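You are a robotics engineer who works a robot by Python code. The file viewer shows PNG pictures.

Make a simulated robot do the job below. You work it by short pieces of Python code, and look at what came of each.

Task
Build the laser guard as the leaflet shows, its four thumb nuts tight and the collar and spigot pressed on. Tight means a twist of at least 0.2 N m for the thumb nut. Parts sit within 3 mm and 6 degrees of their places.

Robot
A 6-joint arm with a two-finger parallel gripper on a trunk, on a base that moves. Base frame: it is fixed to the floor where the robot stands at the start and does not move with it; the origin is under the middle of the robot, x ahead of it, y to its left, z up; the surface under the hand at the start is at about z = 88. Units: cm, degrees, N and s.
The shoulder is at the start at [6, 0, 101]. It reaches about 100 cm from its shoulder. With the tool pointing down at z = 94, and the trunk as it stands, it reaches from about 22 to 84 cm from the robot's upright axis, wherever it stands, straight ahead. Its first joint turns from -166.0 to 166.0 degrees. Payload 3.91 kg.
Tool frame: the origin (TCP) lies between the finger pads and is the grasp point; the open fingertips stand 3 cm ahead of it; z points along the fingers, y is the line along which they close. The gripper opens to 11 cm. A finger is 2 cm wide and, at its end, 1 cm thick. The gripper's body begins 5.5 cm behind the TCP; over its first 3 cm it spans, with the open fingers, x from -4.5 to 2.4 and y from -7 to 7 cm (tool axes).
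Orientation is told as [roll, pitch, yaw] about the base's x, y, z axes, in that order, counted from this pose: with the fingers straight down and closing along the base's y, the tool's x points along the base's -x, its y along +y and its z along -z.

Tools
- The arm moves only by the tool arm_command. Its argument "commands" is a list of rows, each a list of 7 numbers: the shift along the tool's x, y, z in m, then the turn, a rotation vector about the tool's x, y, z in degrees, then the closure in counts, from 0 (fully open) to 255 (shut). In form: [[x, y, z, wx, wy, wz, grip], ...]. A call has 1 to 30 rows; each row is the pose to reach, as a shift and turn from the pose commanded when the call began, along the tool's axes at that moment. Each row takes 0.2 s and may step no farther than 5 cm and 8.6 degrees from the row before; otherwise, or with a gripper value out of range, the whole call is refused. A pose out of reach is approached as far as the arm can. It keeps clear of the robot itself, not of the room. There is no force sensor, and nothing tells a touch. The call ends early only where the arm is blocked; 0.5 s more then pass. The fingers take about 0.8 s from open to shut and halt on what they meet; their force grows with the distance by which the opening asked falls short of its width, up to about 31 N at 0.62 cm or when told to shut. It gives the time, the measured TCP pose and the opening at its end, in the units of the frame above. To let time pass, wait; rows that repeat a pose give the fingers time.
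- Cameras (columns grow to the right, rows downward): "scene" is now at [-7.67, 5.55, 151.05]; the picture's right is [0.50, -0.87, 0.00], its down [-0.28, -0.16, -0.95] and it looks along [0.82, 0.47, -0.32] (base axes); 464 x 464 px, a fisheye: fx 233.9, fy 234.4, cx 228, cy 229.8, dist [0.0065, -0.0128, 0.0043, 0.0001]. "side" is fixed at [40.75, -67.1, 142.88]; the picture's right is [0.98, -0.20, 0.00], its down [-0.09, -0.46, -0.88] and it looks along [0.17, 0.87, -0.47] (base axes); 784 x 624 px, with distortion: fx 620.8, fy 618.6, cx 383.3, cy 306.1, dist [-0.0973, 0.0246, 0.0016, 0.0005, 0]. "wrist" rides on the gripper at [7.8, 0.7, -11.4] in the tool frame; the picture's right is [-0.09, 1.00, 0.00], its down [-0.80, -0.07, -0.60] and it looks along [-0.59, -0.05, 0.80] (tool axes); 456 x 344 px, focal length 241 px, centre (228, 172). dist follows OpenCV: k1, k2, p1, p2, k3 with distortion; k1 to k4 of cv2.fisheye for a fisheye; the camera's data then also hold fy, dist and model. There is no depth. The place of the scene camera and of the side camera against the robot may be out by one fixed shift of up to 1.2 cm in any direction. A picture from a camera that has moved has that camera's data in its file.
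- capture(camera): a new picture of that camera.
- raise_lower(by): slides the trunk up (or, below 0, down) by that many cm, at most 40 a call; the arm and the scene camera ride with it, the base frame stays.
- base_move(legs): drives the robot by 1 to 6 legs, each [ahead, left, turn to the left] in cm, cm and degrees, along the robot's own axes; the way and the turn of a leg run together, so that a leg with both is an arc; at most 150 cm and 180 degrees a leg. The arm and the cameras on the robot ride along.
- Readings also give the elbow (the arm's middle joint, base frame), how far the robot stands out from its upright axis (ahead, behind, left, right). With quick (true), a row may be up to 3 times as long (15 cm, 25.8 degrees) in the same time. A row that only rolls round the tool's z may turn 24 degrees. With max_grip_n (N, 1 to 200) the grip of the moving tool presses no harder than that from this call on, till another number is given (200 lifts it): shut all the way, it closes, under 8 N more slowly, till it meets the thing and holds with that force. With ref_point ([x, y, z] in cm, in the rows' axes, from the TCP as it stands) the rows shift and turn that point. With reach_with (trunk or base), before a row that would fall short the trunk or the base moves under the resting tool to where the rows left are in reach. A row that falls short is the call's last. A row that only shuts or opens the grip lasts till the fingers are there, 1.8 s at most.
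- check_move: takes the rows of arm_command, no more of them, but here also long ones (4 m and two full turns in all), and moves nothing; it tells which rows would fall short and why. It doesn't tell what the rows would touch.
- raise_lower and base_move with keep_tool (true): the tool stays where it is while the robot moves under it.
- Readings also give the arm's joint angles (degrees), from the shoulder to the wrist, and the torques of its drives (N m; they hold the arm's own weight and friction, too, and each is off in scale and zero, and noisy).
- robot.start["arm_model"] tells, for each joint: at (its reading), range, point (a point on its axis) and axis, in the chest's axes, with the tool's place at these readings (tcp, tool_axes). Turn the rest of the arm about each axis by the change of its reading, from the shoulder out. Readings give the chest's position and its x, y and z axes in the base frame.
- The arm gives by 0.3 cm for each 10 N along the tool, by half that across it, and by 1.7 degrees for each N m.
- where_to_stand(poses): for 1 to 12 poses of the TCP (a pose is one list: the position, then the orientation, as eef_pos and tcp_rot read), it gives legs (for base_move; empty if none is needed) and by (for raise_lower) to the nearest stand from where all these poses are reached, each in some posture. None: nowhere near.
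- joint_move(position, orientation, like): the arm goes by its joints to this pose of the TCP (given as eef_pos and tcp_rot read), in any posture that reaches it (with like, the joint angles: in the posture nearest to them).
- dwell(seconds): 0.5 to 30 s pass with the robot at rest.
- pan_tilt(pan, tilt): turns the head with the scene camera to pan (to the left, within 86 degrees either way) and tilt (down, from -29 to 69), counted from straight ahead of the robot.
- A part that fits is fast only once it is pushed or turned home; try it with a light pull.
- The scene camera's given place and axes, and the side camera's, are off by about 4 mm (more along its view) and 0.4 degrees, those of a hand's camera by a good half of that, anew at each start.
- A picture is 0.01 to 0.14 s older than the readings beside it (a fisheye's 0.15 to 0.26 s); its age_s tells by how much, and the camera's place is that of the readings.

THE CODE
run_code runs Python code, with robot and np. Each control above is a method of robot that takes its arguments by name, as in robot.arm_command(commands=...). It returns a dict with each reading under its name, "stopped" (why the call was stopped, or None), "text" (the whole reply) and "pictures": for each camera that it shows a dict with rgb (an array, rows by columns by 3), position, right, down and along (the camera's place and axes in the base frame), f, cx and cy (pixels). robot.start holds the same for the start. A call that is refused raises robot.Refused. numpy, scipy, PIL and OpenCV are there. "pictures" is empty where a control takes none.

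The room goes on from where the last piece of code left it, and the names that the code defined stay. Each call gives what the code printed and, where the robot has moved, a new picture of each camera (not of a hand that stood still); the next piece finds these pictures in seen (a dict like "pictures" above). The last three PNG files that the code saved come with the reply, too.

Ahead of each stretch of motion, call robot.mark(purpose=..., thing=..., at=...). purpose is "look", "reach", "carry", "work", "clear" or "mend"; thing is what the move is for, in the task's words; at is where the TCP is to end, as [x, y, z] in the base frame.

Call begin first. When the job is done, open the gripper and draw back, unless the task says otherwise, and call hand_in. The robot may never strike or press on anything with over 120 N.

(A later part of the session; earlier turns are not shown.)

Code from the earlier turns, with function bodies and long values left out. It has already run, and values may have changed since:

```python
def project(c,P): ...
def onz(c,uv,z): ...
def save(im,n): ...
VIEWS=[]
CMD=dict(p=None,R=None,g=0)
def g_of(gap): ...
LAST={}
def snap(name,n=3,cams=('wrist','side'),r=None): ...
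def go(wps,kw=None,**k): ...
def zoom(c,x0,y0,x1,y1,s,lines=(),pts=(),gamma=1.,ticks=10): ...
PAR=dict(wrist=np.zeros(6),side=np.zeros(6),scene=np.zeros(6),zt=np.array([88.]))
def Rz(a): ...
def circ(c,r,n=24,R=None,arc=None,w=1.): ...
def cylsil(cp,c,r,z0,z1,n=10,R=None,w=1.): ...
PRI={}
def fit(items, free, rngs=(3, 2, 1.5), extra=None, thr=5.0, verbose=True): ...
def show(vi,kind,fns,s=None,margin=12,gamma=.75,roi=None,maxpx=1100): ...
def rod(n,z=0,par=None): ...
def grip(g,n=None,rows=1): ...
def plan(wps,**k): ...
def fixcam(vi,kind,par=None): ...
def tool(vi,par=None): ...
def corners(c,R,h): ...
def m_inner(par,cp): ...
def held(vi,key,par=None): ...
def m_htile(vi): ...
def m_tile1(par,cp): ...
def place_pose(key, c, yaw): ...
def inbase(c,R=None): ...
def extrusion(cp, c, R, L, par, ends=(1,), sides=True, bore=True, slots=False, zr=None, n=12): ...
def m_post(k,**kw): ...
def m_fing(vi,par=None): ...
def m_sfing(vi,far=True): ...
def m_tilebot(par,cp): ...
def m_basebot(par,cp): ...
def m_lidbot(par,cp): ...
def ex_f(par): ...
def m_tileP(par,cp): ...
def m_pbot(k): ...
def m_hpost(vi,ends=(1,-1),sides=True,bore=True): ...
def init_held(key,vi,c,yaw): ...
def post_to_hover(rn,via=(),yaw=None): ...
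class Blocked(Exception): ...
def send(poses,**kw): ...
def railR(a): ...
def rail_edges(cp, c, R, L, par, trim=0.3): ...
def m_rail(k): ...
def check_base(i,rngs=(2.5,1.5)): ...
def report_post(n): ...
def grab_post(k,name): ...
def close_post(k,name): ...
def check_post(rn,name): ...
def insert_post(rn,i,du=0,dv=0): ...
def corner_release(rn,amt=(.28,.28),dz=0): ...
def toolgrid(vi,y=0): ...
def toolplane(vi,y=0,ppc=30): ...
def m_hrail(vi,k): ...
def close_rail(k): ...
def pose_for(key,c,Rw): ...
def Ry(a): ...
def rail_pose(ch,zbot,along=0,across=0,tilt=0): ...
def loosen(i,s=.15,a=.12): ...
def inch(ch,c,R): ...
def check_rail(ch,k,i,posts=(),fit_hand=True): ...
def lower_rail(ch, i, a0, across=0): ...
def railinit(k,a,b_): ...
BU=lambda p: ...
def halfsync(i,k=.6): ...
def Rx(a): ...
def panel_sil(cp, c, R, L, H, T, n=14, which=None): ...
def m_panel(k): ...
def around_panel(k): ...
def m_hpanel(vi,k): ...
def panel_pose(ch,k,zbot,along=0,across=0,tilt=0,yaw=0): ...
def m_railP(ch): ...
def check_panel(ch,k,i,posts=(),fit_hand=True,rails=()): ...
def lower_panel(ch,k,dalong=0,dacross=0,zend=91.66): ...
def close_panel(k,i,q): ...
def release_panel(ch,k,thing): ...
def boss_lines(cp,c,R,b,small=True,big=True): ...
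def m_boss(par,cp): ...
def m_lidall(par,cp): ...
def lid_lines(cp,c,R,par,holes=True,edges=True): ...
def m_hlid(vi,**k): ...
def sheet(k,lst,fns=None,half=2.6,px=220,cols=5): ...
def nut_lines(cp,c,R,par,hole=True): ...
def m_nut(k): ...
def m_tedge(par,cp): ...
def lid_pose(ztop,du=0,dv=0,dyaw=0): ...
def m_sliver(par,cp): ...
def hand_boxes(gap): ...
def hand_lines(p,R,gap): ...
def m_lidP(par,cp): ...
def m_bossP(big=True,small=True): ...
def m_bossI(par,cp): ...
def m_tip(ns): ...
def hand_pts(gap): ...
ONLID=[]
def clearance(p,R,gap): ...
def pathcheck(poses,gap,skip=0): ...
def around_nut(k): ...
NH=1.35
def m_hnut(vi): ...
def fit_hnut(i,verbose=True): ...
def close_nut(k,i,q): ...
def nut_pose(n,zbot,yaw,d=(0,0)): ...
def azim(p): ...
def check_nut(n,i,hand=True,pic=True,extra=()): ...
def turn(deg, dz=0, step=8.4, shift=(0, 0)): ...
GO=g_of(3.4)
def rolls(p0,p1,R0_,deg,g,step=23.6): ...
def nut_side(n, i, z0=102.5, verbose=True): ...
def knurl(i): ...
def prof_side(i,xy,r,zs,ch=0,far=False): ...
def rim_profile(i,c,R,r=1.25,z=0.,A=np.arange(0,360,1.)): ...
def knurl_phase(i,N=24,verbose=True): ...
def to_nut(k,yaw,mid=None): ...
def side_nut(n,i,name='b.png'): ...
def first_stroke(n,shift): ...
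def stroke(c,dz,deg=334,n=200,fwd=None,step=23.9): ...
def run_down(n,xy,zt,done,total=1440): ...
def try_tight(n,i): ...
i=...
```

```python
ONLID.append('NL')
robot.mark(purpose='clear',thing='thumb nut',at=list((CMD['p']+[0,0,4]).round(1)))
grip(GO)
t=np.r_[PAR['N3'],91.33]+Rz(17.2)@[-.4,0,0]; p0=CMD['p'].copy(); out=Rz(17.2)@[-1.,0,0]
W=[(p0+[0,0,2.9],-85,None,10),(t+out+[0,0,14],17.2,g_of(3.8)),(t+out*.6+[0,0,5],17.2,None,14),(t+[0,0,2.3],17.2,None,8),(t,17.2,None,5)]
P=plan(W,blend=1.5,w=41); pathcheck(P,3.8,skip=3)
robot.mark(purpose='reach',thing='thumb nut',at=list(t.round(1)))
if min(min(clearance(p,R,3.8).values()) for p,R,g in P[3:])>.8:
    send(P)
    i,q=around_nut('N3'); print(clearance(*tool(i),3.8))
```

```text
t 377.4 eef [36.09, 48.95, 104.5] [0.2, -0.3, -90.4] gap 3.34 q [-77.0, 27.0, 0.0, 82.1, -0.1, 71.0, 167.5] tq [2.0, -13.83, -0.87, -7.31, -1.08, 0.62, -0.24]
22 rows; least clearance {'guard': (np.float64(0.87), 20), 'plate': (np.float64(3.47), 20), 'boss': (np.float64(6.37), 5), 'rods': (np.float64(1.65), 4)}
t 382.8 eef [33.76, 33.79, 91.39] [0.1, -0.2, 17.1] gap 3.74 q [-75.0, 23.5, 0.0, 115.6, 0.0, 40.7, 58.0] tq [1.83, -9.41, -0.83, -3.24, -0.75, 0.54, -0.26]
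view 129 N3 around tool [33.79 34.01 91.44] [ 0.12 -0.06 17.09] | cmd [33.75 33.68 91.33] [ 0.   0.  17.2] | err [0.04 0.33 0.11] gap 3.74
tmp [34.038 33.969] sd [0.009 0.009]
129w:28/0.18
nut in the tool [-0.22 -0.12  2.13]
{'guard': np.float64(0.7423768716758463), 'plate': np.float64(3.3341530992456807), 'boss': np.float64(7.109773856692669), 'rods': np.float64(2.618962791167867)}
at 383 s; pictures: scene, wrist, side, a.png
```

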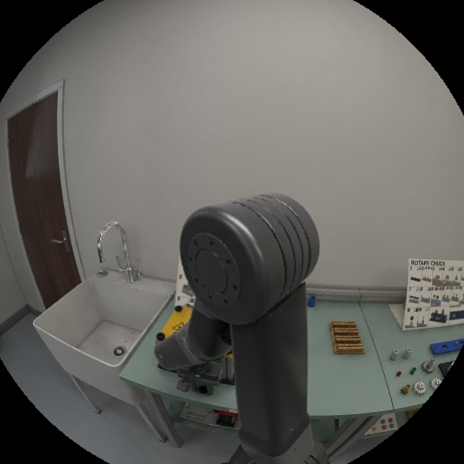

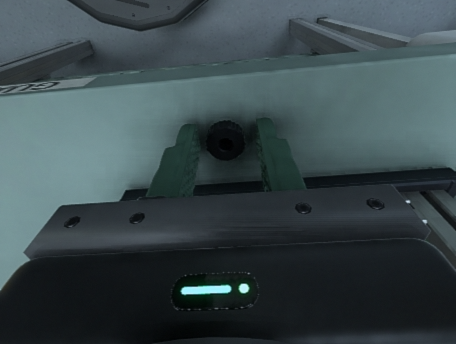

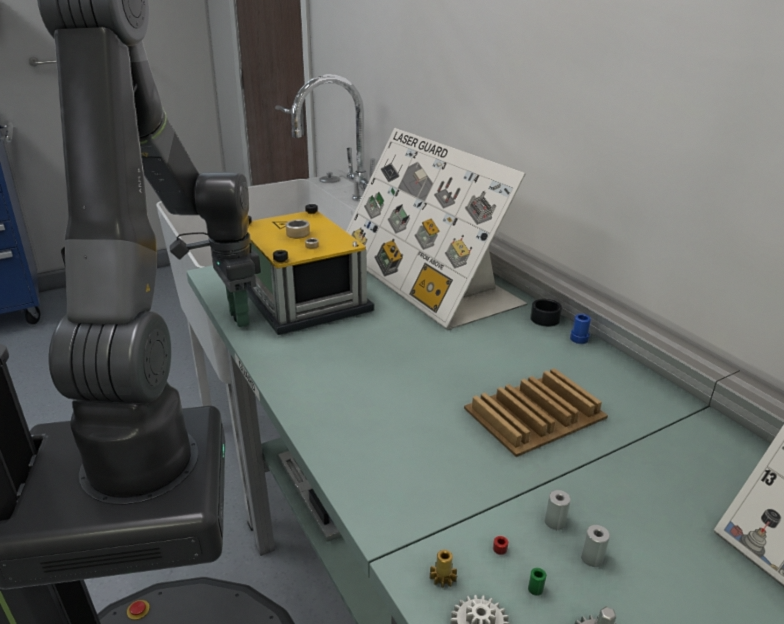

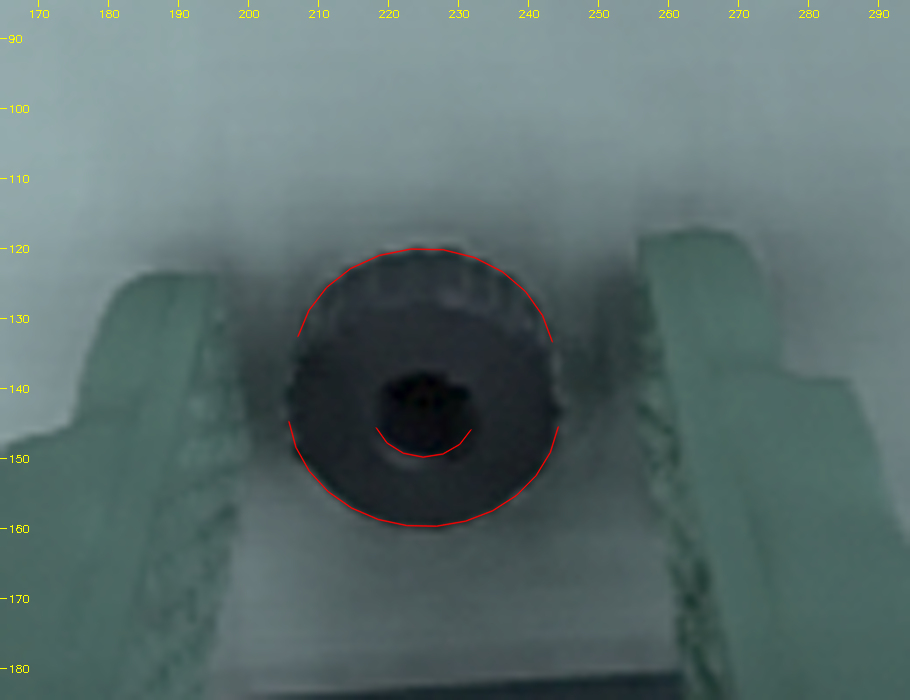

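```python
j=close_nut('N3',i,q)
Y0=105; pp=nut_pose('FR',101.61+.55,Y0); p0=CMD['p'].copy()
W=[(p0+out*.7+[0,0,8],None,None,10),(np.r_[(p0+out*.7)[:2],107.8],25,None,16),(pp+[0,0,2.2],Y0,None),(pp,Y0,None,4)]
P=plan(W,blend=1.8); pathcheck(P,2.5)
if 2.3<LAST['r']['finger_gap']<2.7 and min(min(clearance(p,R,2.5).values()) for p,R,g in P)>.8:
    robot.mark(purpose='carry',thing='thumb nut',at=list(pp.round(1)))
    send(P)
    i=snap('N3 hover'); fit_hnut(i)
    c,R=held(i,'h_nut'); print('by readings',(c-R[:,2]*NH-rod('FR',0)).round(3), (VIEWS[i]['p']-tool(i)[0]).round(2))
    PAR['NRn']=rod('NR',0)[:2]+[-.02,.04]
    def m_NRn(par,cp): return nut_lines(cp,np.r_[par['NRn'],102.4],np.eye(3),par)
    e=check_nut('FR',i,extra=[m_NRn]); side_nut('FR',i); print(nut_side('FR',i))
```

```text
t 383.6 eef [33.8, 33.81, 91.35] [0.1, -0.2, 17.1] gap 2.45 q [-74.9, 23.6, 0.0, 115.5, -0.1, 40.7, 58.0] tq [2.0, -9.39, -0.75, -2.73, -0.75, 0.58, -0.29]
view 130 N3 gripped tool [33.82 34.02 91.4 ] [ 0.06 -0.05 17.09] | cmd [33.75 33.68 91.33] [ 0.   0.  17.2] | err [0.07 0.34 0.07] gap 2.45
h_nut [-0.174  0.01   2.071  0.     0.     0.   ] sd [0.02  0.011 0.034]
130w:29/0.16
21 rows; least clearance {'guard': (np.float64(0.96), 0), 'plate': (np.float64(3.56), 0), 'boss': (np.float64(2.59), 14), 'rods': (np.float64(1.27), 20)}
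t 389.0 eef [55.64, 33.93, 105.71] [-0.2, 0.0, 104.9] gap 2.41 q [-47.3, 25.3, 0.0, 82.7, -0.1, 71.9, -57.6] tq [1.95, -13.66, -0.75, -7.1, -1.09, 0.64, -0.31]
view 131 N3 hover tool [ 55.48  34.14 105.59] [ -0.21  -0.05 105.02] | cmd [ 55.58  33.95 105.58] [  0.   0. 105.] | err [-0.1   0.19  0.01] gap 2.41
h_nut [-0.175  0.011  2.063  0.     0.     0.   ] sd [0.021 0.01  0.034]
131w:32/0.16
by readings [ -0.088   0.201 102.179] [ 0.16 -0.21  0.12]
v131 [ 0.09  -0.047 -0.08  -0.054 -0.026 -0.068] sd [0.027 0.029 0.029 0.077 0.07  0.07 ]
131w:9/0.16 131w:14/0.29 131w:19/0.55
h [-0.175  0.011  2.063] nut bottom off the rod [  0.018   0.142 102.091] tilt [-0.22  0.01]
103.54335899861091
at 389 s; pictures: scene, wrist, side, a.png, b.png
```

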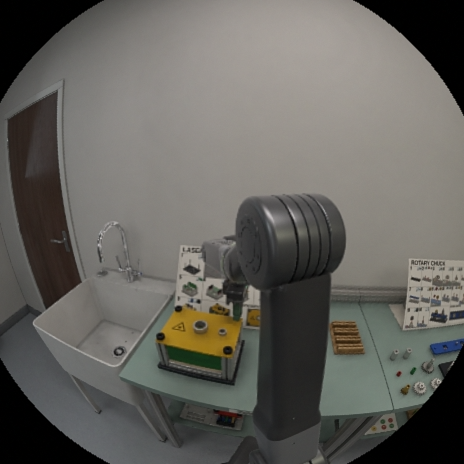

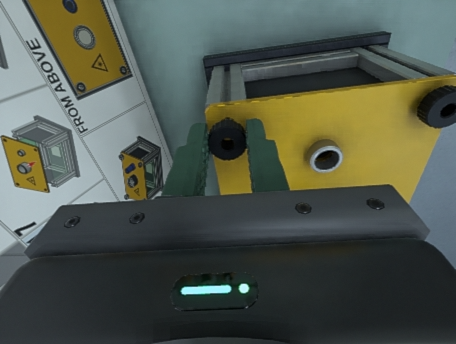

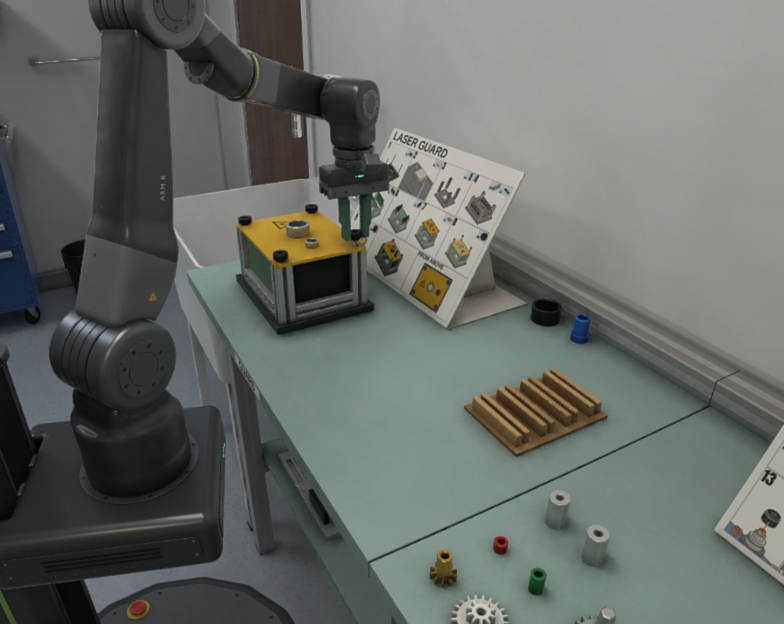

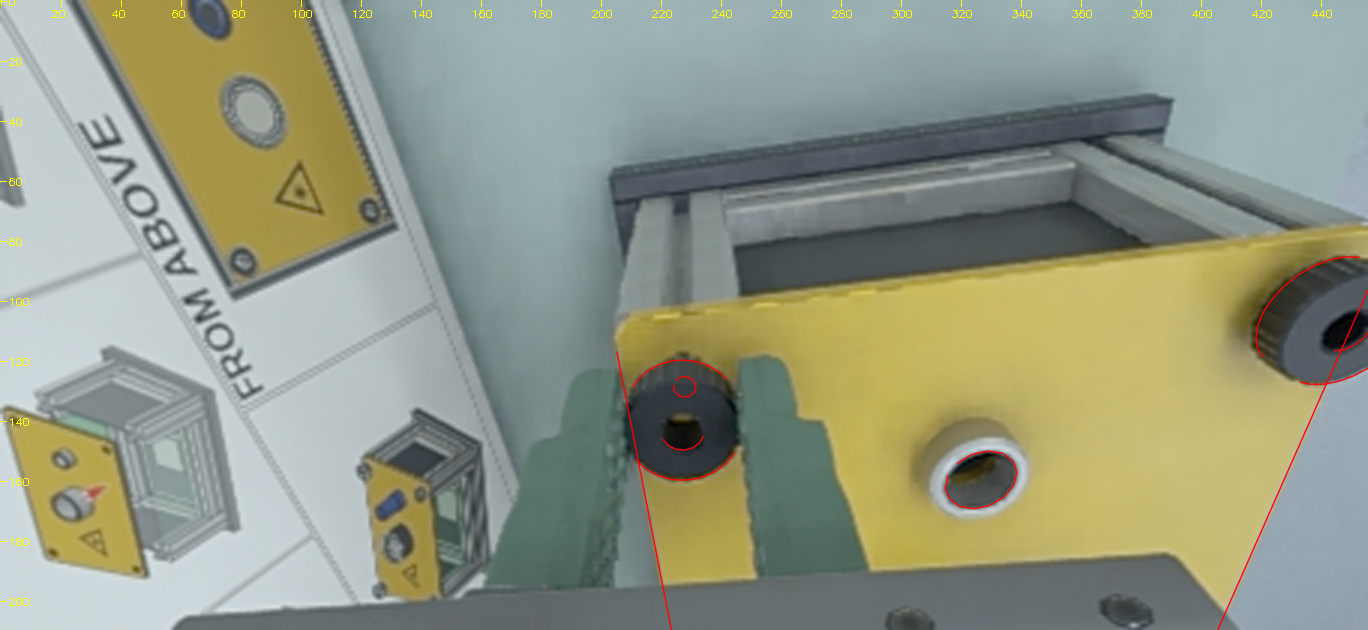

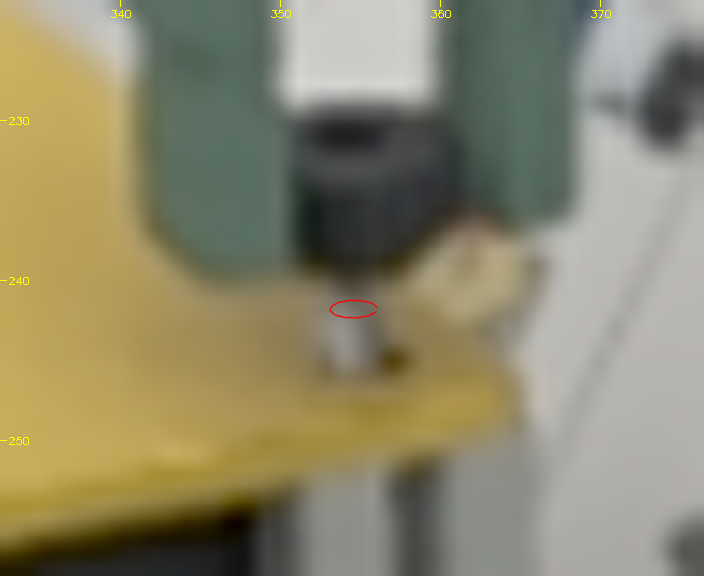

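```python
p0=CMD['p'].copy()
go([(p0+[0,-.09,-.3],None,None,1.5),(np.r_[p0[:2]+[0,-.09],104.7],None,None,1.2)],blend=.1)
i=snap('N3 on rod'); e=check_nut('FR',i,pic=False,extra=[m_NRn]); print(nut_side('FR',i)); side_nut('FR',i)
```

```text
t 390.0 eef [55.52, 33.98, 104.97] [-0.2, -0.1, 104.9] gap 2.41 q [-47.2, 25.5, 0.0, 83.5, 0.0, 70.7, -57.8] tq [2.03, -9.57, -0.54, -3.3, -0.89, 0.68, -0.25]
view 132 N3 on rod tool [ 55.57  33.96 105.03] [ -0.26  -0.15 105.06] | cmd [ 55.58  33.86 104.7 ] [  0.   0. 105.] | err [-0.01  0.1   0.33] gap 2.41
v132 [-0.05  -0.029 -0.052 -0.061  0.035 -0.075] sd [0.031 0.029 0.03  0.077 0.076 0.073]
132w:5/1.42 132w:14/0.56 132w:17/0.22
h [-0.178  0.01   2.069] nut bottom off the rod [ -0.046  -0.02  101.547] tilt [-0.21 -0.1 ]
102.93542215995791
at 390 s; pictures: scene, wrist, side, b.png
```

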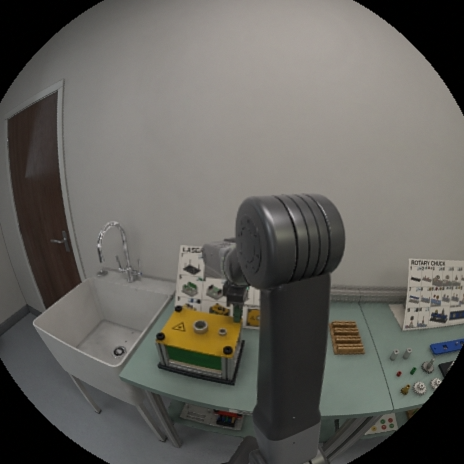

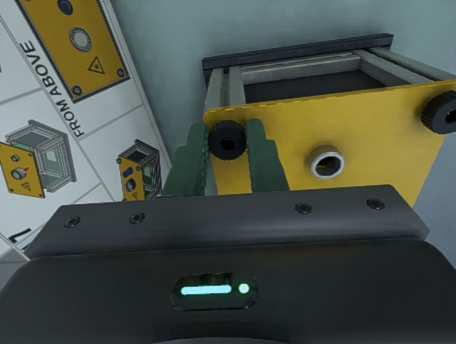

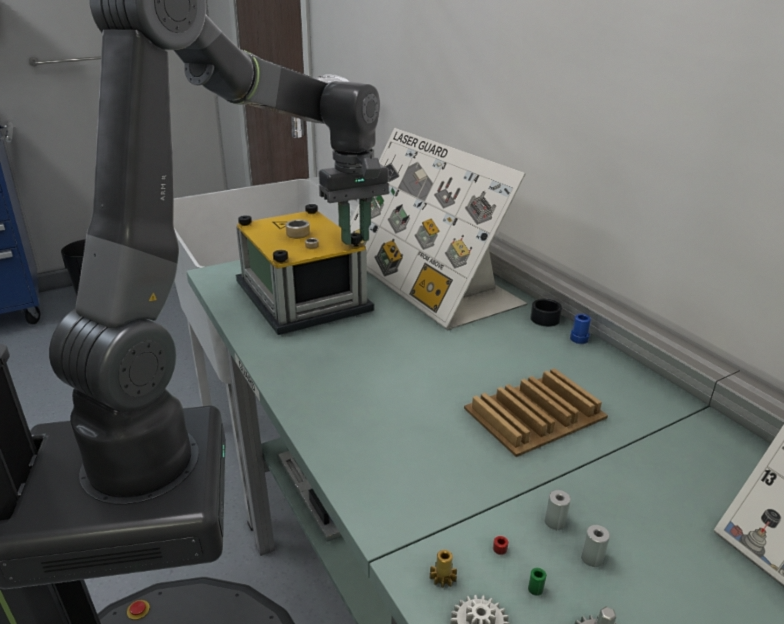

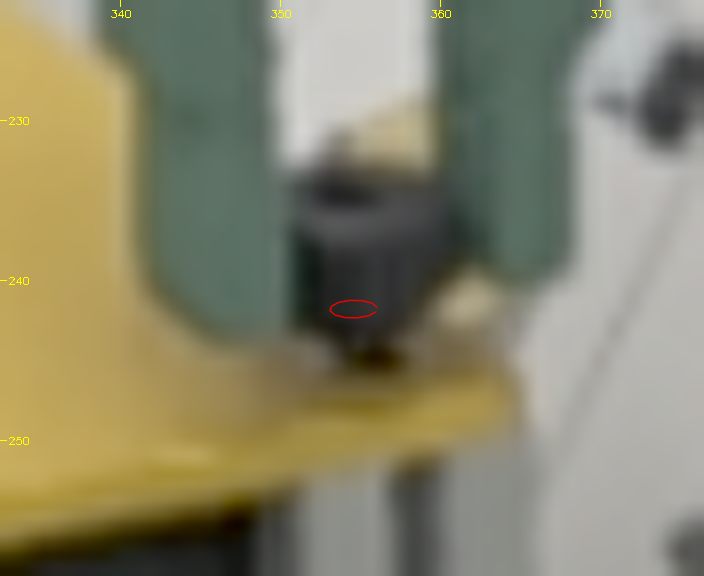

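```python
d0=168-LAST['r']['joint angles'][6]
i=first_stroke('FR',(-.01,.06))
print(d0, CMD['p']+CMD['R']@np.r_[PAR['h_nut'][:2],0])
```

```text
t 393.5 eef [55.57, 34.32, 104.78] [0.2, 0.2, -120.8] gap 2.47 q [-47.5, 25.9, 0.0, 83.1, -0.2, 70.7, 168.5] tq [2.88, -12.01, -0.64, -6.36, -1.38, 0.24, -0.28]
view 133 FR turned tool [ 55.52  34.35 104.98] [   0.23    0.2  -120.89] | cmd [ 55.59  34.25 104.7 ] [   0.     0.  -120.8] | err [-0.07  0.11  0.28] gap 2.47
t 393.8 eef [55.57, 34.32, 104.78] [0.3, 0.1, -120.9] gap 2.47 q [-47.6, 25.8, 0.0, 83.2, -0.3, 70.8, 168.7] tq [0.67, -16.34, -0.92, -10.39, -1.25, 0.24, -0.27]
view 134 FR pull tool [ 55.51  34.36 104.98] [   0.34    0.1  -120.96] | cmd [ 55.59  34.25 105.1 ] [   0.     0.  -120.8] | err [-0.08  0.11 -0.12] gap 2.47
v134 [ 0.072 -0.048 -0.166 -0.027 -0.082 -0.021] sd [0.03  0.028 0.032 0.072 0.069 0.072]
134w:6/0.19 134w:28/0.22
h [-0.168  0.011  2.047] nut bottom off the rod [  0.022   0.036 101.415] tilt [0.43 0.12]
top 102.80161095595106 102.80098502446059
225.8 [ 55.5163647   34.09770286 105.10004782]
at 394 s; pictures: scene, wrist, side, b.png
```

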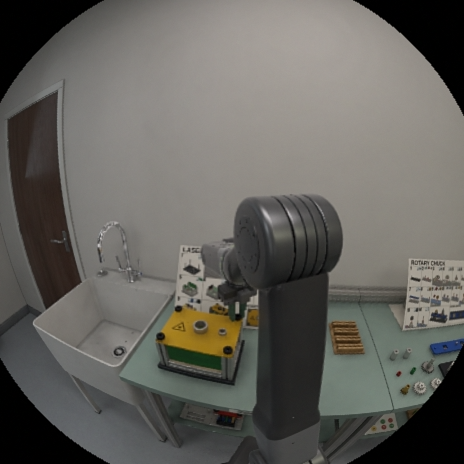

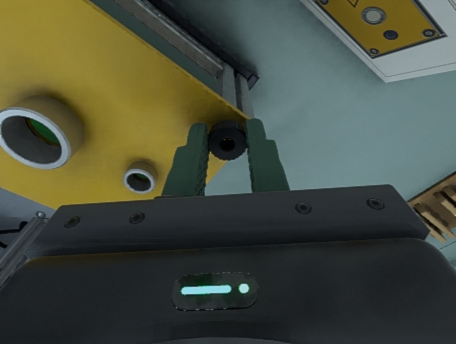

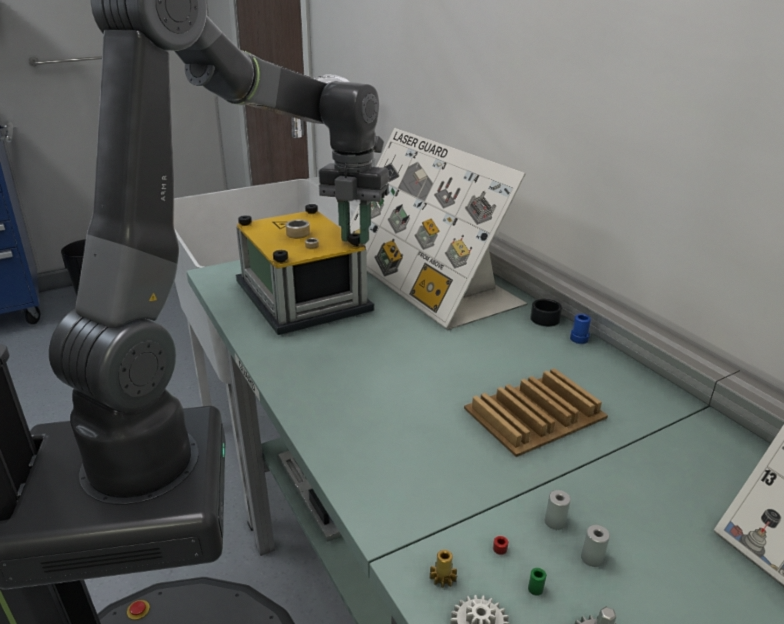

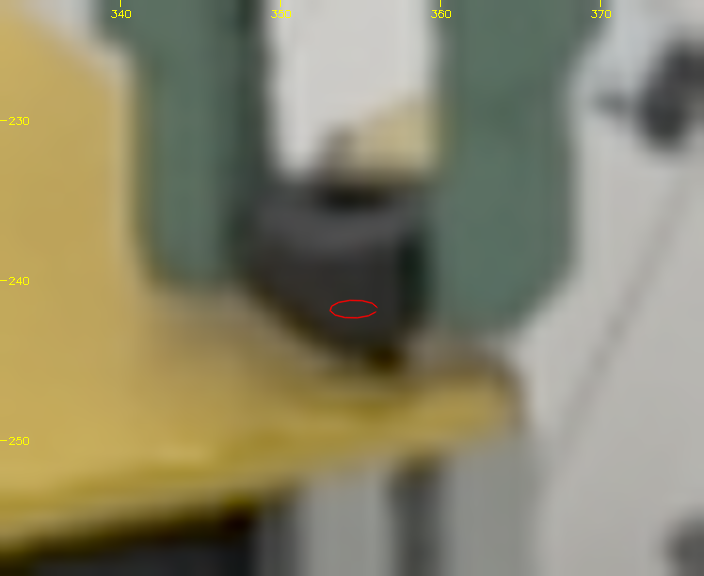

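```python
PRI['h_nut']=(np.array([0,0,1.96,0,0,0]),np.array([.15,.03,.1,1,1,1]))
zt=102.82; done=226
for s in range(4):
    fwd=334 if s<3 else 320
    stroke([55.49,34.15,zt+1.99],-.116 if s<3 else -.07,deg=334,fwd=fwd)
    i=snap('FR stroke',n=4); done+=fwd; zt-=.116; tq=LAST['r']['joint torques'][6]
    print('turned',done,'top',round(nut_side('FR',i),3),'j7',tq)
    if tq>-.1: break
knurl_phase(i)
```

```text
t 401.5 eef [55.42, 34.14, 104.71] [0.0, -0.1, -120.8] gap 2.45 q [-47.4, 25.9, 0.0, 83.5, -0.1, 70.6, 168.5] tq [2.85, -13.83, -0.72, -7.7, -1.28, 0.61, -0.3]
view 135 FR stroke tool [ 55.52  34.12 104.67] [   0.09   -0.15 -120.86] | cmd [ 55.49  34.15 104.69] [   0.     0.  -120.8] | err [ 0.03 -0.03 -0.03] gap 2.45
turned 560 top 102.681 j7 -0.3
t 409.3 eef [55.43, 34.16, 104.68] [-0.1, -0.1, -120.9] gap 2.45 q [-47.5, 26.0, 0.0, 83.4, 0.0, 70.7, 168.6] tq [0.51, -12.65, -0.91, -6.39, -0.67, 0.54, -0.27]
view 136 FR stroke tool [ 55.42  34.07 104.58] [   0.07   -0.05 -120.99] | cmd [ 55.49  34.15 104.58] [   0.     0.  -120.8] | err [-0.07 -0.08 -0.  ] gap 2.45
turned 894 top 102.597 j7 -0.27
t 416.9 eef [55.5, 34.19, 104.43] [-0.1, 0.0, -120.9] gap 2.42 q [-47.4, 26.0, 0.0, 83.6, 0.1, 70.4, 168.3] tq [1.76, -14.02, -0.82, -5.55, -1.23, 0.95, -0.25]
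view 137 FR stroke tool [ 55.44  34.25 104.43] [  -0.18   -0.   -120.89] | cmd [ 55.49  34.15 104.46] [   0.     0.  -120.8] | err [-0.05  0.1  -0.03] gap 2.42
turned 1228 top 102.473 j7 -0.25
t 425.0 eef [55.42, 34.09, 104.41] [0.0, -0.1, -106.5] gap 2.51 q [-47.4, 26.0, 0.0, 83.8, 0.0, 70.1, 154.0] tq [2.7, -12.54, -0.89, -6.68, -1.04, 0.48, 0.06]
view 138 FR stroke tool [ 55.46  34.09 104.4 ] [  -0.03   -0.05 -106.49] | cmd [ 55.49  34.15 104.39] [   0.     0.  -106.8] | err [-0.03 -0.06  0.  ] gap 2.51
turned 1548 top 102.447 j7 0.06
138 in tool [ 0.1 12.9] amp [0.013 0.445] in room [ 1.5 14.4]
at 425 s; pictures: scene, wrist, side
```

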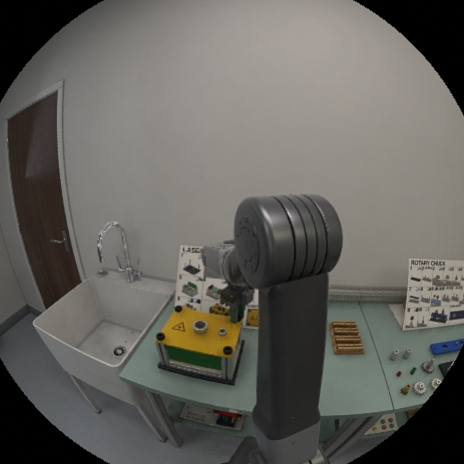

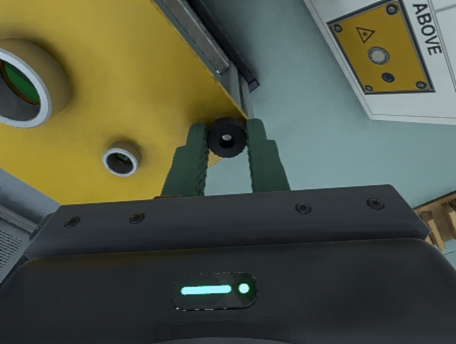

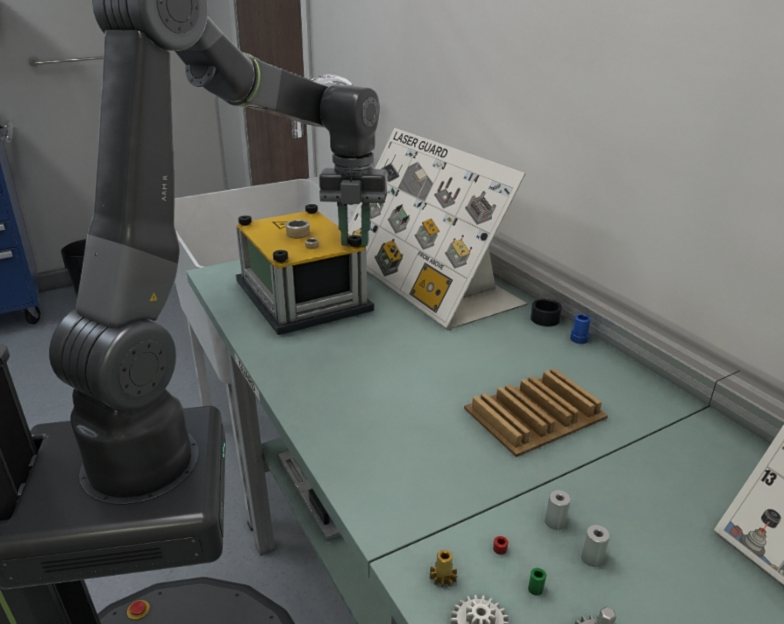

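```python
j=try_tight('FR',i)
save(np.hstack([knurl(103),knurl(128),knurl(j)]),'a.png')
for k,(x,y) in dict(collar=(88.8,23.6),spigot=(91.8,15.9)).items():
    L=[]
    for vi in range(len(VIEWS)):
        if 'wrist' not in VIEWS[vi]['pics']: continue
        c=fixcam(vi,'wrist'); P=np.array([[x,y,90]]); d=((P-c['position'])@c['along'])[0]
        if d<3: continue
        u=project(c,P)[0]
        if 10<u[0]<446 and 8<u[1]<185: L.append((vi,round(d),u.round(0).astype(int).tolist()))
    print(k,L)
ks=snap('side many',n=12,cams=('wrist','side'))
save(zoom(fixcam(ks,'side'),515,285,605,355,12,gamma=.6),'c.png')
```

```text
138 in tool [ 0.  12.9] amp [0.013 0.221] in room [ 1.5 14.4]
t 425.7 eef [55.48, 34.14, 104.4] [0.1, -0.1, -116.5] gap 2.45 q [-47.5, 26.1, 0.0, 83.7, -0.1, 70.4, 163.9] tq [3.31, -14.27, -0.67, -6.56, -1.1, 0.64, -0.02]
view 139 FR tried tool [ 55.5   34.13 104.33] [  -0.     -0.18 -116.37] | cmd [ 55.49  34.15 104.39] [   0.     0.  -116.8] | err [ 0.01 -0.02 -0.07] gap 2.45
139 in tool [5.1 1.7] amp [0.013 0.074] in room [ 1.5 13. ]
nut turned by [-0.1 -1.4] j7 -0.02 top 102.44989183930011
collar []
spigot []
view 140 side many tool [ 55.5   34.13 104.33] [   0.     -0.18 -116.37] | cmd [ 55.49  34.15 104.39] [   0.     0.  -116.8] | err [ 0.01 -0.02 -0.07] gap 2.45
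at 426 s; pictures: scene, wrist, side, b.png, a.png, c.png
```

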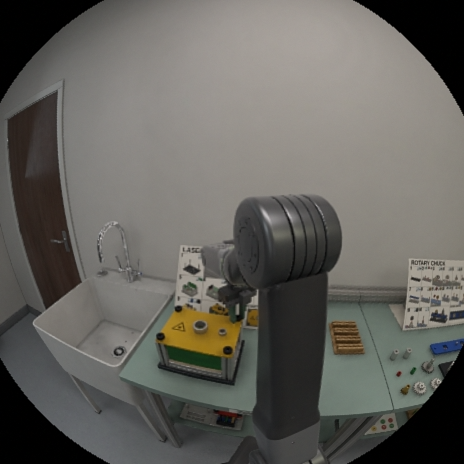

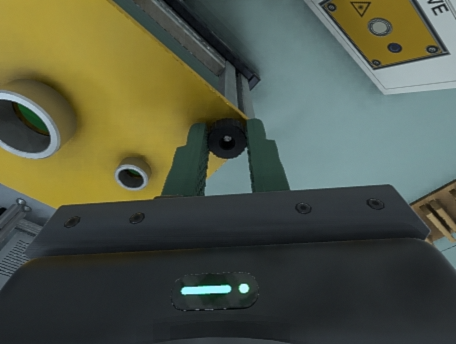

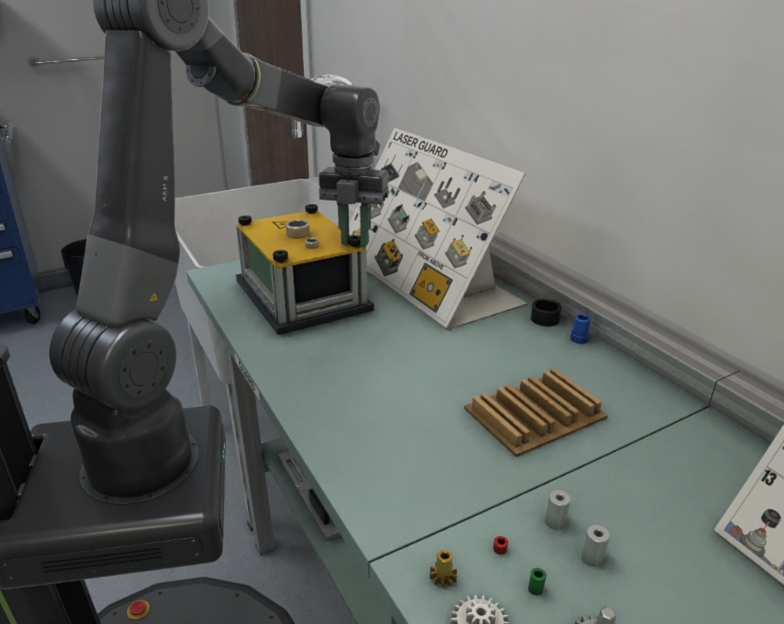

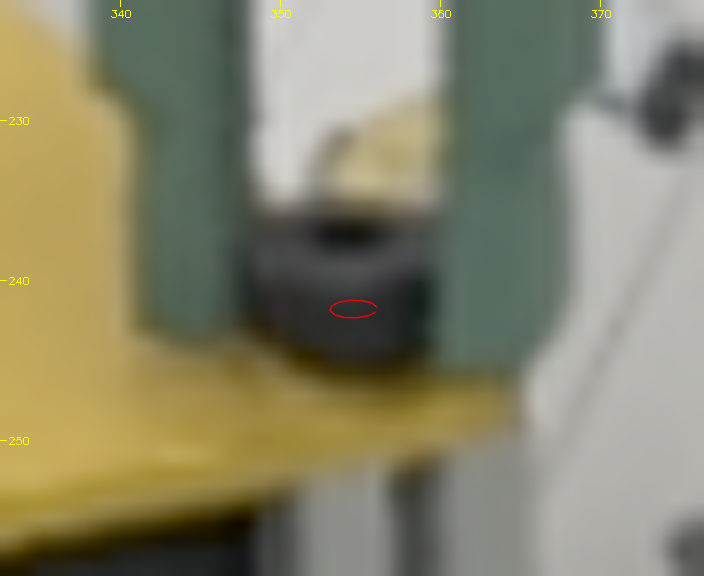

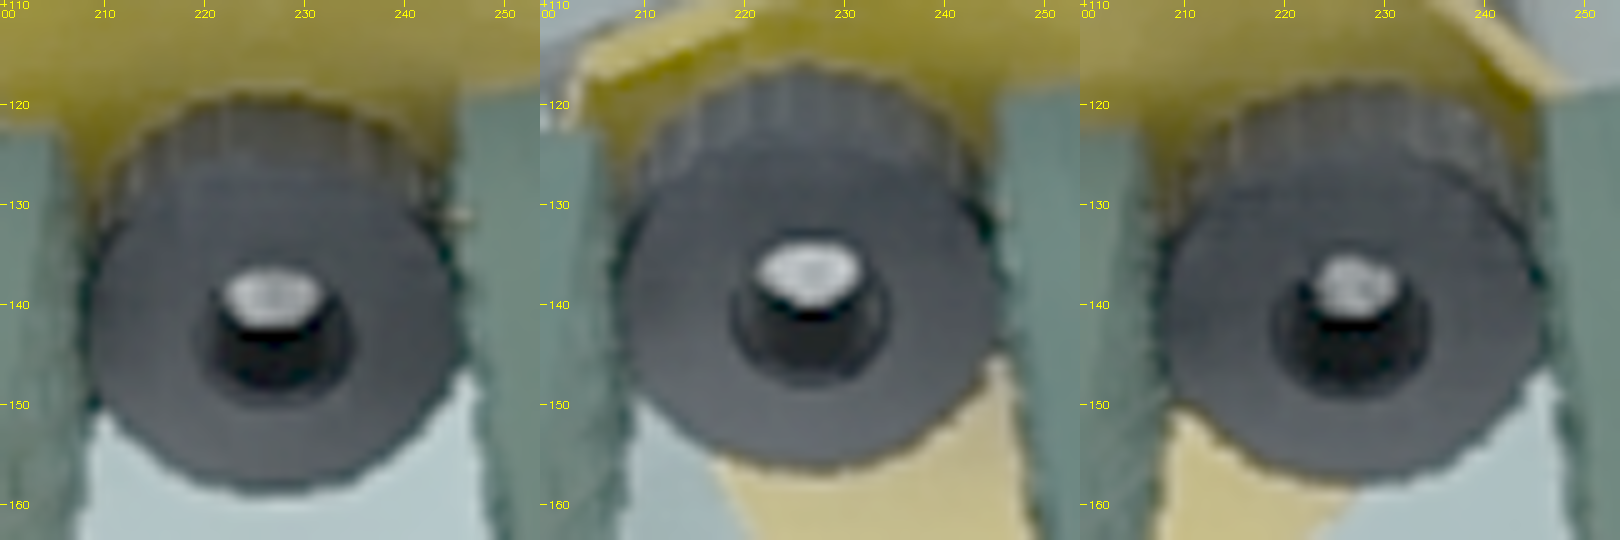

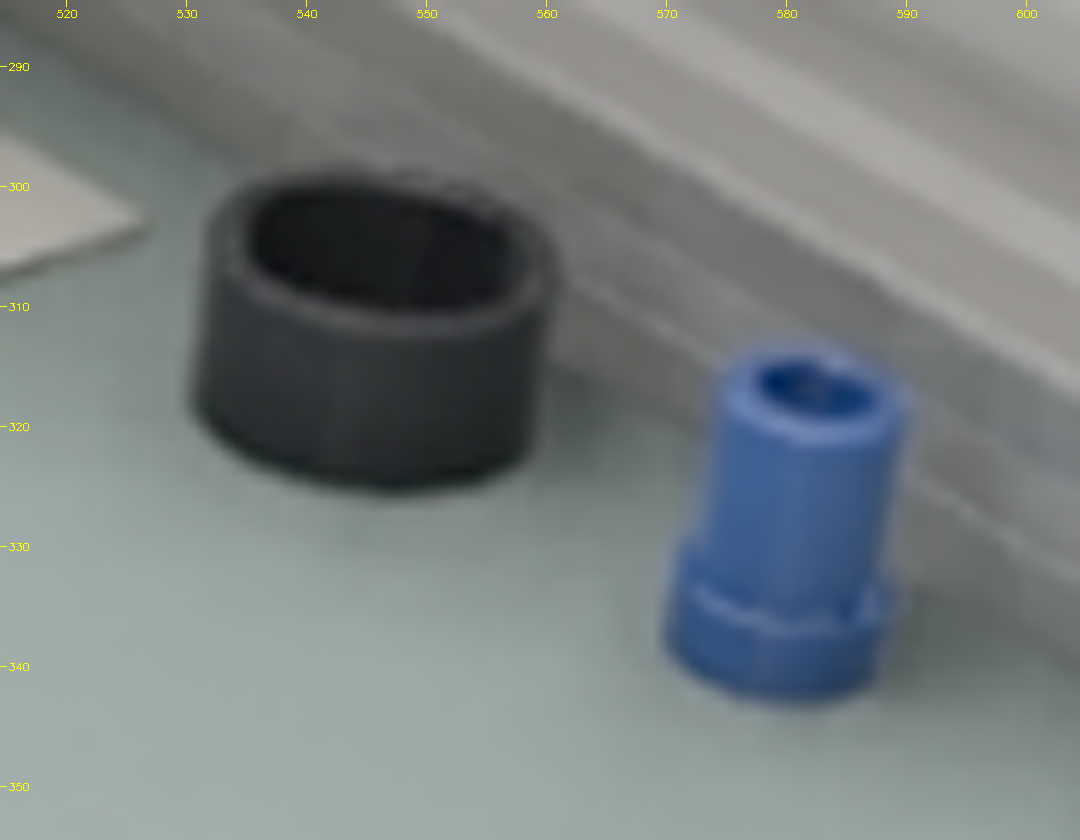

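```python
ZT=87.95
def tube(cp,c,R,ro,h,ri=None,base=True,top=True,nearrim=False):
    d=(cp-c)@R; a0=np.degrees(np.arctan2(d[1],d[0])); t=c+R[:,2]*h; out=[]
    if top: out.append(circ(t,ro,14,R,arc=(a0+100,a0+260)))
    if ri: out.append(circ(t,ri,20,R))
    if base: out.append(circ(c,ro,14,R,arc=(a0-75,a0+75)))
    return out+cylsil(cp,c,ro,.15,h-.15,n=8,R=R)
c=fixcam(ks,'side')
PAR['collar']=np.r_[onz(c,np.array([[544.7,317.5]]),ZT)[0][:2],2.7,2.2,2.6]
PAR['spigot']=np.r_[onz(c,np.array([[579,338]]),ZT)[0][:2],1.4,.9,4.3,1.65,1.2]
def collar_lines(cp,c,R,par): ro,ri,h=par['collar'][2:]; return tube(cp,c,R,ro,h,ri)
def spigot_lines(cp,c,R,par):
    r,ri,h,rf,hf=par['spigot'][2:]; return tube(cp,c,R,rf,hf,top=False)+tube(cp,c+R[:,2]*(hf+.3),R,r,h-hf-.3,ri,base=False)
m_collar=lambda par,cp: collar_lines(cp,np.r_[par['collar'][:2],ZT],np.eye(3),par)
m_spigot=lambda par,cp: spigot_lines(cp,np.r_[par['spigot'][:2],ZT],np.eye(3),par)
PRI['spigot']=(PAR['spigot'].copy(),np.array([2,2,1,1,1,1,.05]))
fit([(ks,'side',m_collar),(ks,'side',m_spigot)],dict(collar=None,spigot=None),rngs=(3,2,1.5,1),thr=2)
save(show(ks,'side',[m_collar,m_spigot],roi=(515,285,605,355),s=12,gamma=.6),'a.png')
save(zoom(fixcam(106,'wrist'),10,50,200,205,6,gamma=.9),'b.png')
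save(zoom(fixcam(113,'wrist'),300,0,456,170,6,gamma=.9),'c.png')
for k in('collar','spigot'): print(k,PAR[k][:2]@Rz(16.7)[:2,:2], np.hypot(*(PAR[k][:2]-[19.1,4.1])))
```

```text
collar [88.903 23.608  2.613  2.107  2.877] sd [0.03  0.049 0.019 0.03  0.039]
spigot [91.812 15.765  1.275  0.795  4.347  1.532  1.2  ] sd [0.029 0.045 0.018 0.024 0.034 0.019 0.05 ]
140s:60/0.10 140s:78/0.12
collar [91.93698636 -2.93468809] 72.47740798717231
spigot [ 92.46962231 -11.28250211] 73.6414602339861
at 426 s; pictures: a.png, b.png, c.png
```

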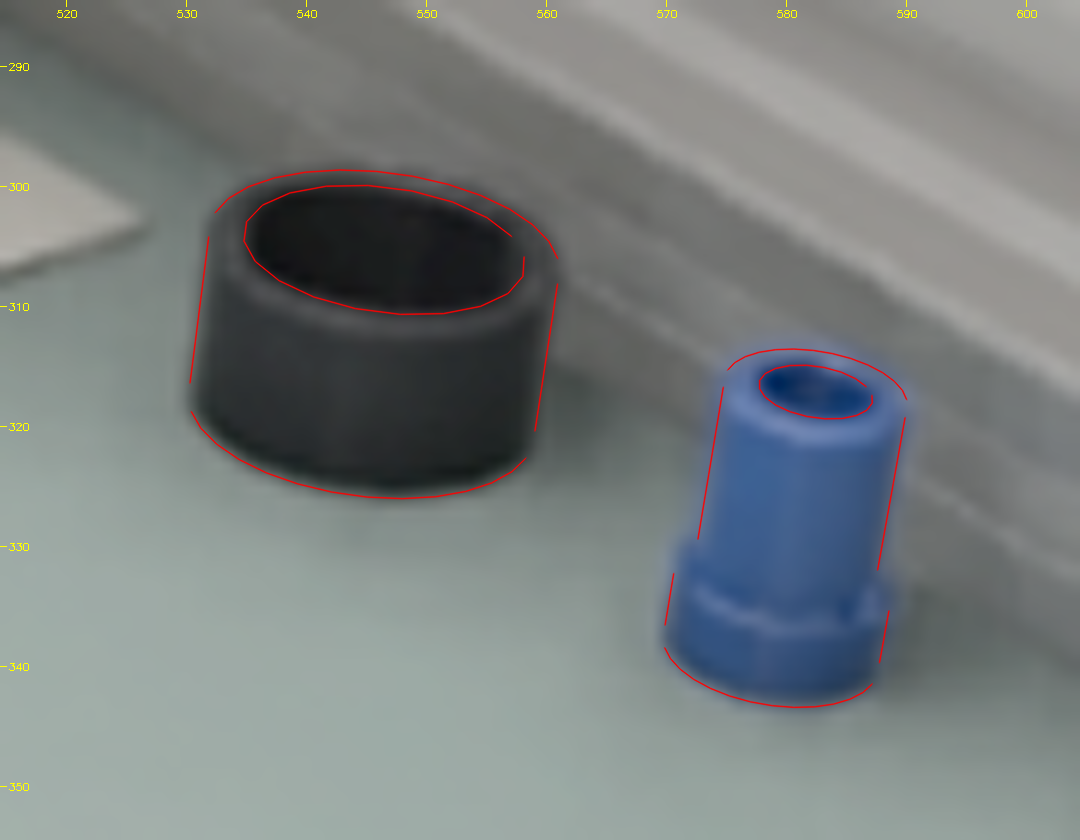

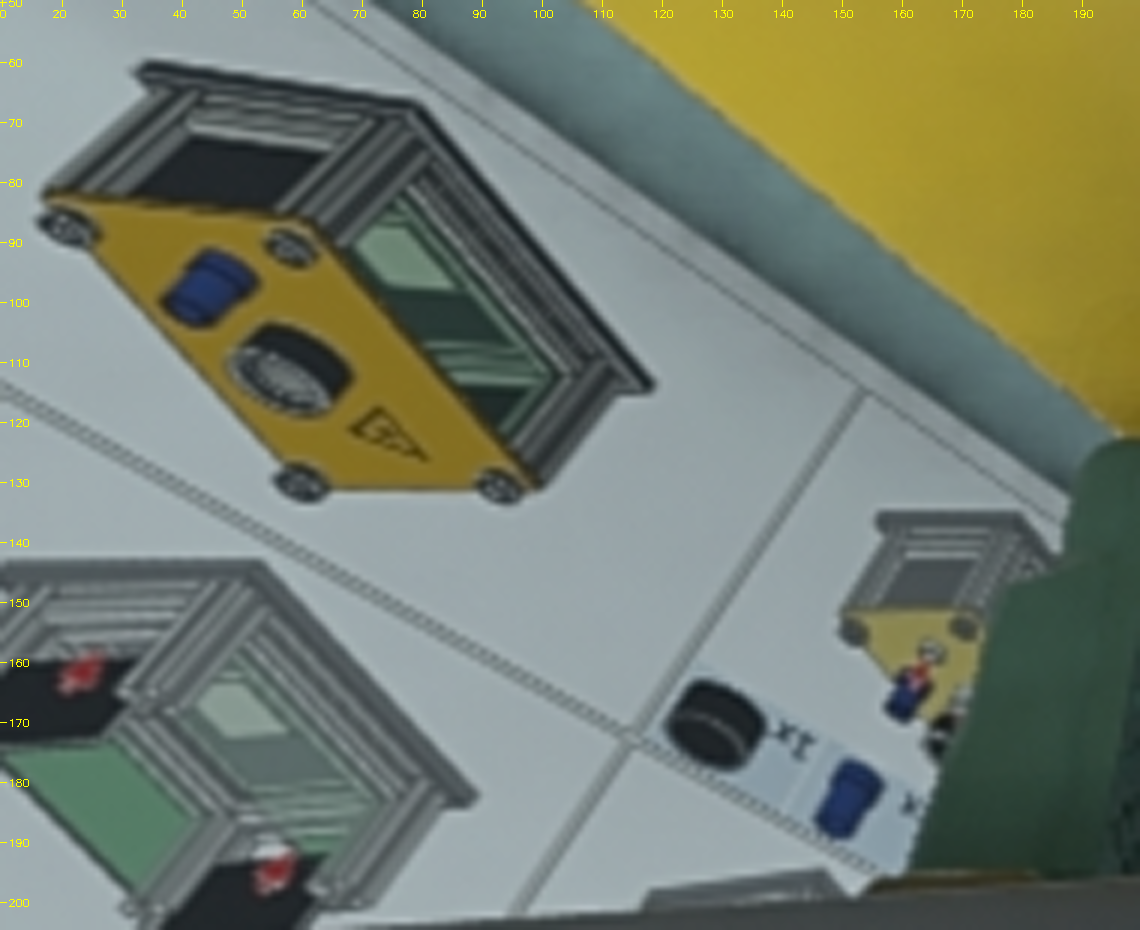

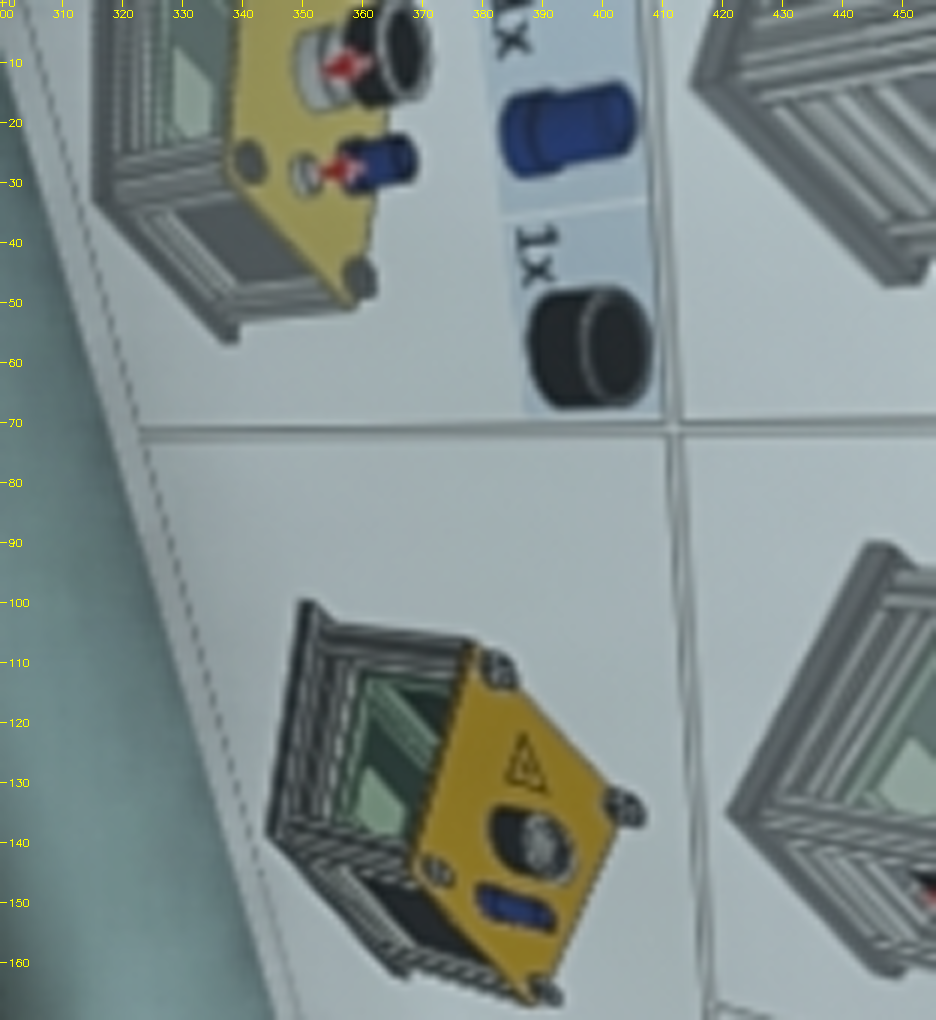

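```python
r=LAST['r']; print({k:v for k,v in r.items() if k not in('pictures','text')})
AM=robot.start['arm_model']
print([k for k in VIEWS[83].keys()])
LEAF=np.array([[70.3,24,88],[84.4,29,114.2],[70.3,69.4,114.1],[56,64.3,88],[70.3,24,88]])
Rb=Rz(16.7); B=lambda u,v,z:Rb@np.array([u,v,z])
Ls=[LEAF]+[np.array([B(u,v,z) for v in np.linspace(-40,20,20)]) for u,z in((96,87.95),(96,92),(100,92))]
save(zoom(fixcam(ks,'side'),420,140,680,380,4,Ls,gamma=.7),'a.png')
save(zoom(fixcam(ks,'side'),420,140,680,380,4,[],gamma=.7),'b.png')
sc=robot.capture(camera='scene')['pictures']['scene']
save(zoom(sc,160,180,340,350,6,[],gamma=.7),'c.png')
```

```text
{'stopped': None, 'time': 425.7, 'eef_pos': [55.48, 34.14, 104.4], 'tcp_rot': [0.1, -0.1, -116.5], 'finger_gap': 2.45, 'joint angles': [-47.5, 26.1, 0.0, 83.7, -0.1, 70.4, 163.9], 'joint torques': [3.31, -14.27, -0.67, -6.56, -1.1, 0.64, -0.02], 'elbow': [29.02, 14.73, 141.69], "joints allow a turn about the tool's z of": [0.0, -330.0], 'trunk travel left (down, up)': [-42.5, 11.5], 'robot x, y, heading': [13.11, 4.08, 0.2], 'stands out': [48.8, 28.0, 39.9, 28.0], 'chest position': [13.16, 4.19, 100.96], 'chest axes': [[1.0, 0.0014, -0.0006], [-0.0014, 1.0, -0.0012], [0.0006, 0.0012, 1.0]], 'head pan, tilt': [29.7, 18.7]}
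['name', 'p', 'rpy', 'gap', 'pics', 'r']
at 426 s; pictures: a.png, b.png, c.png
```

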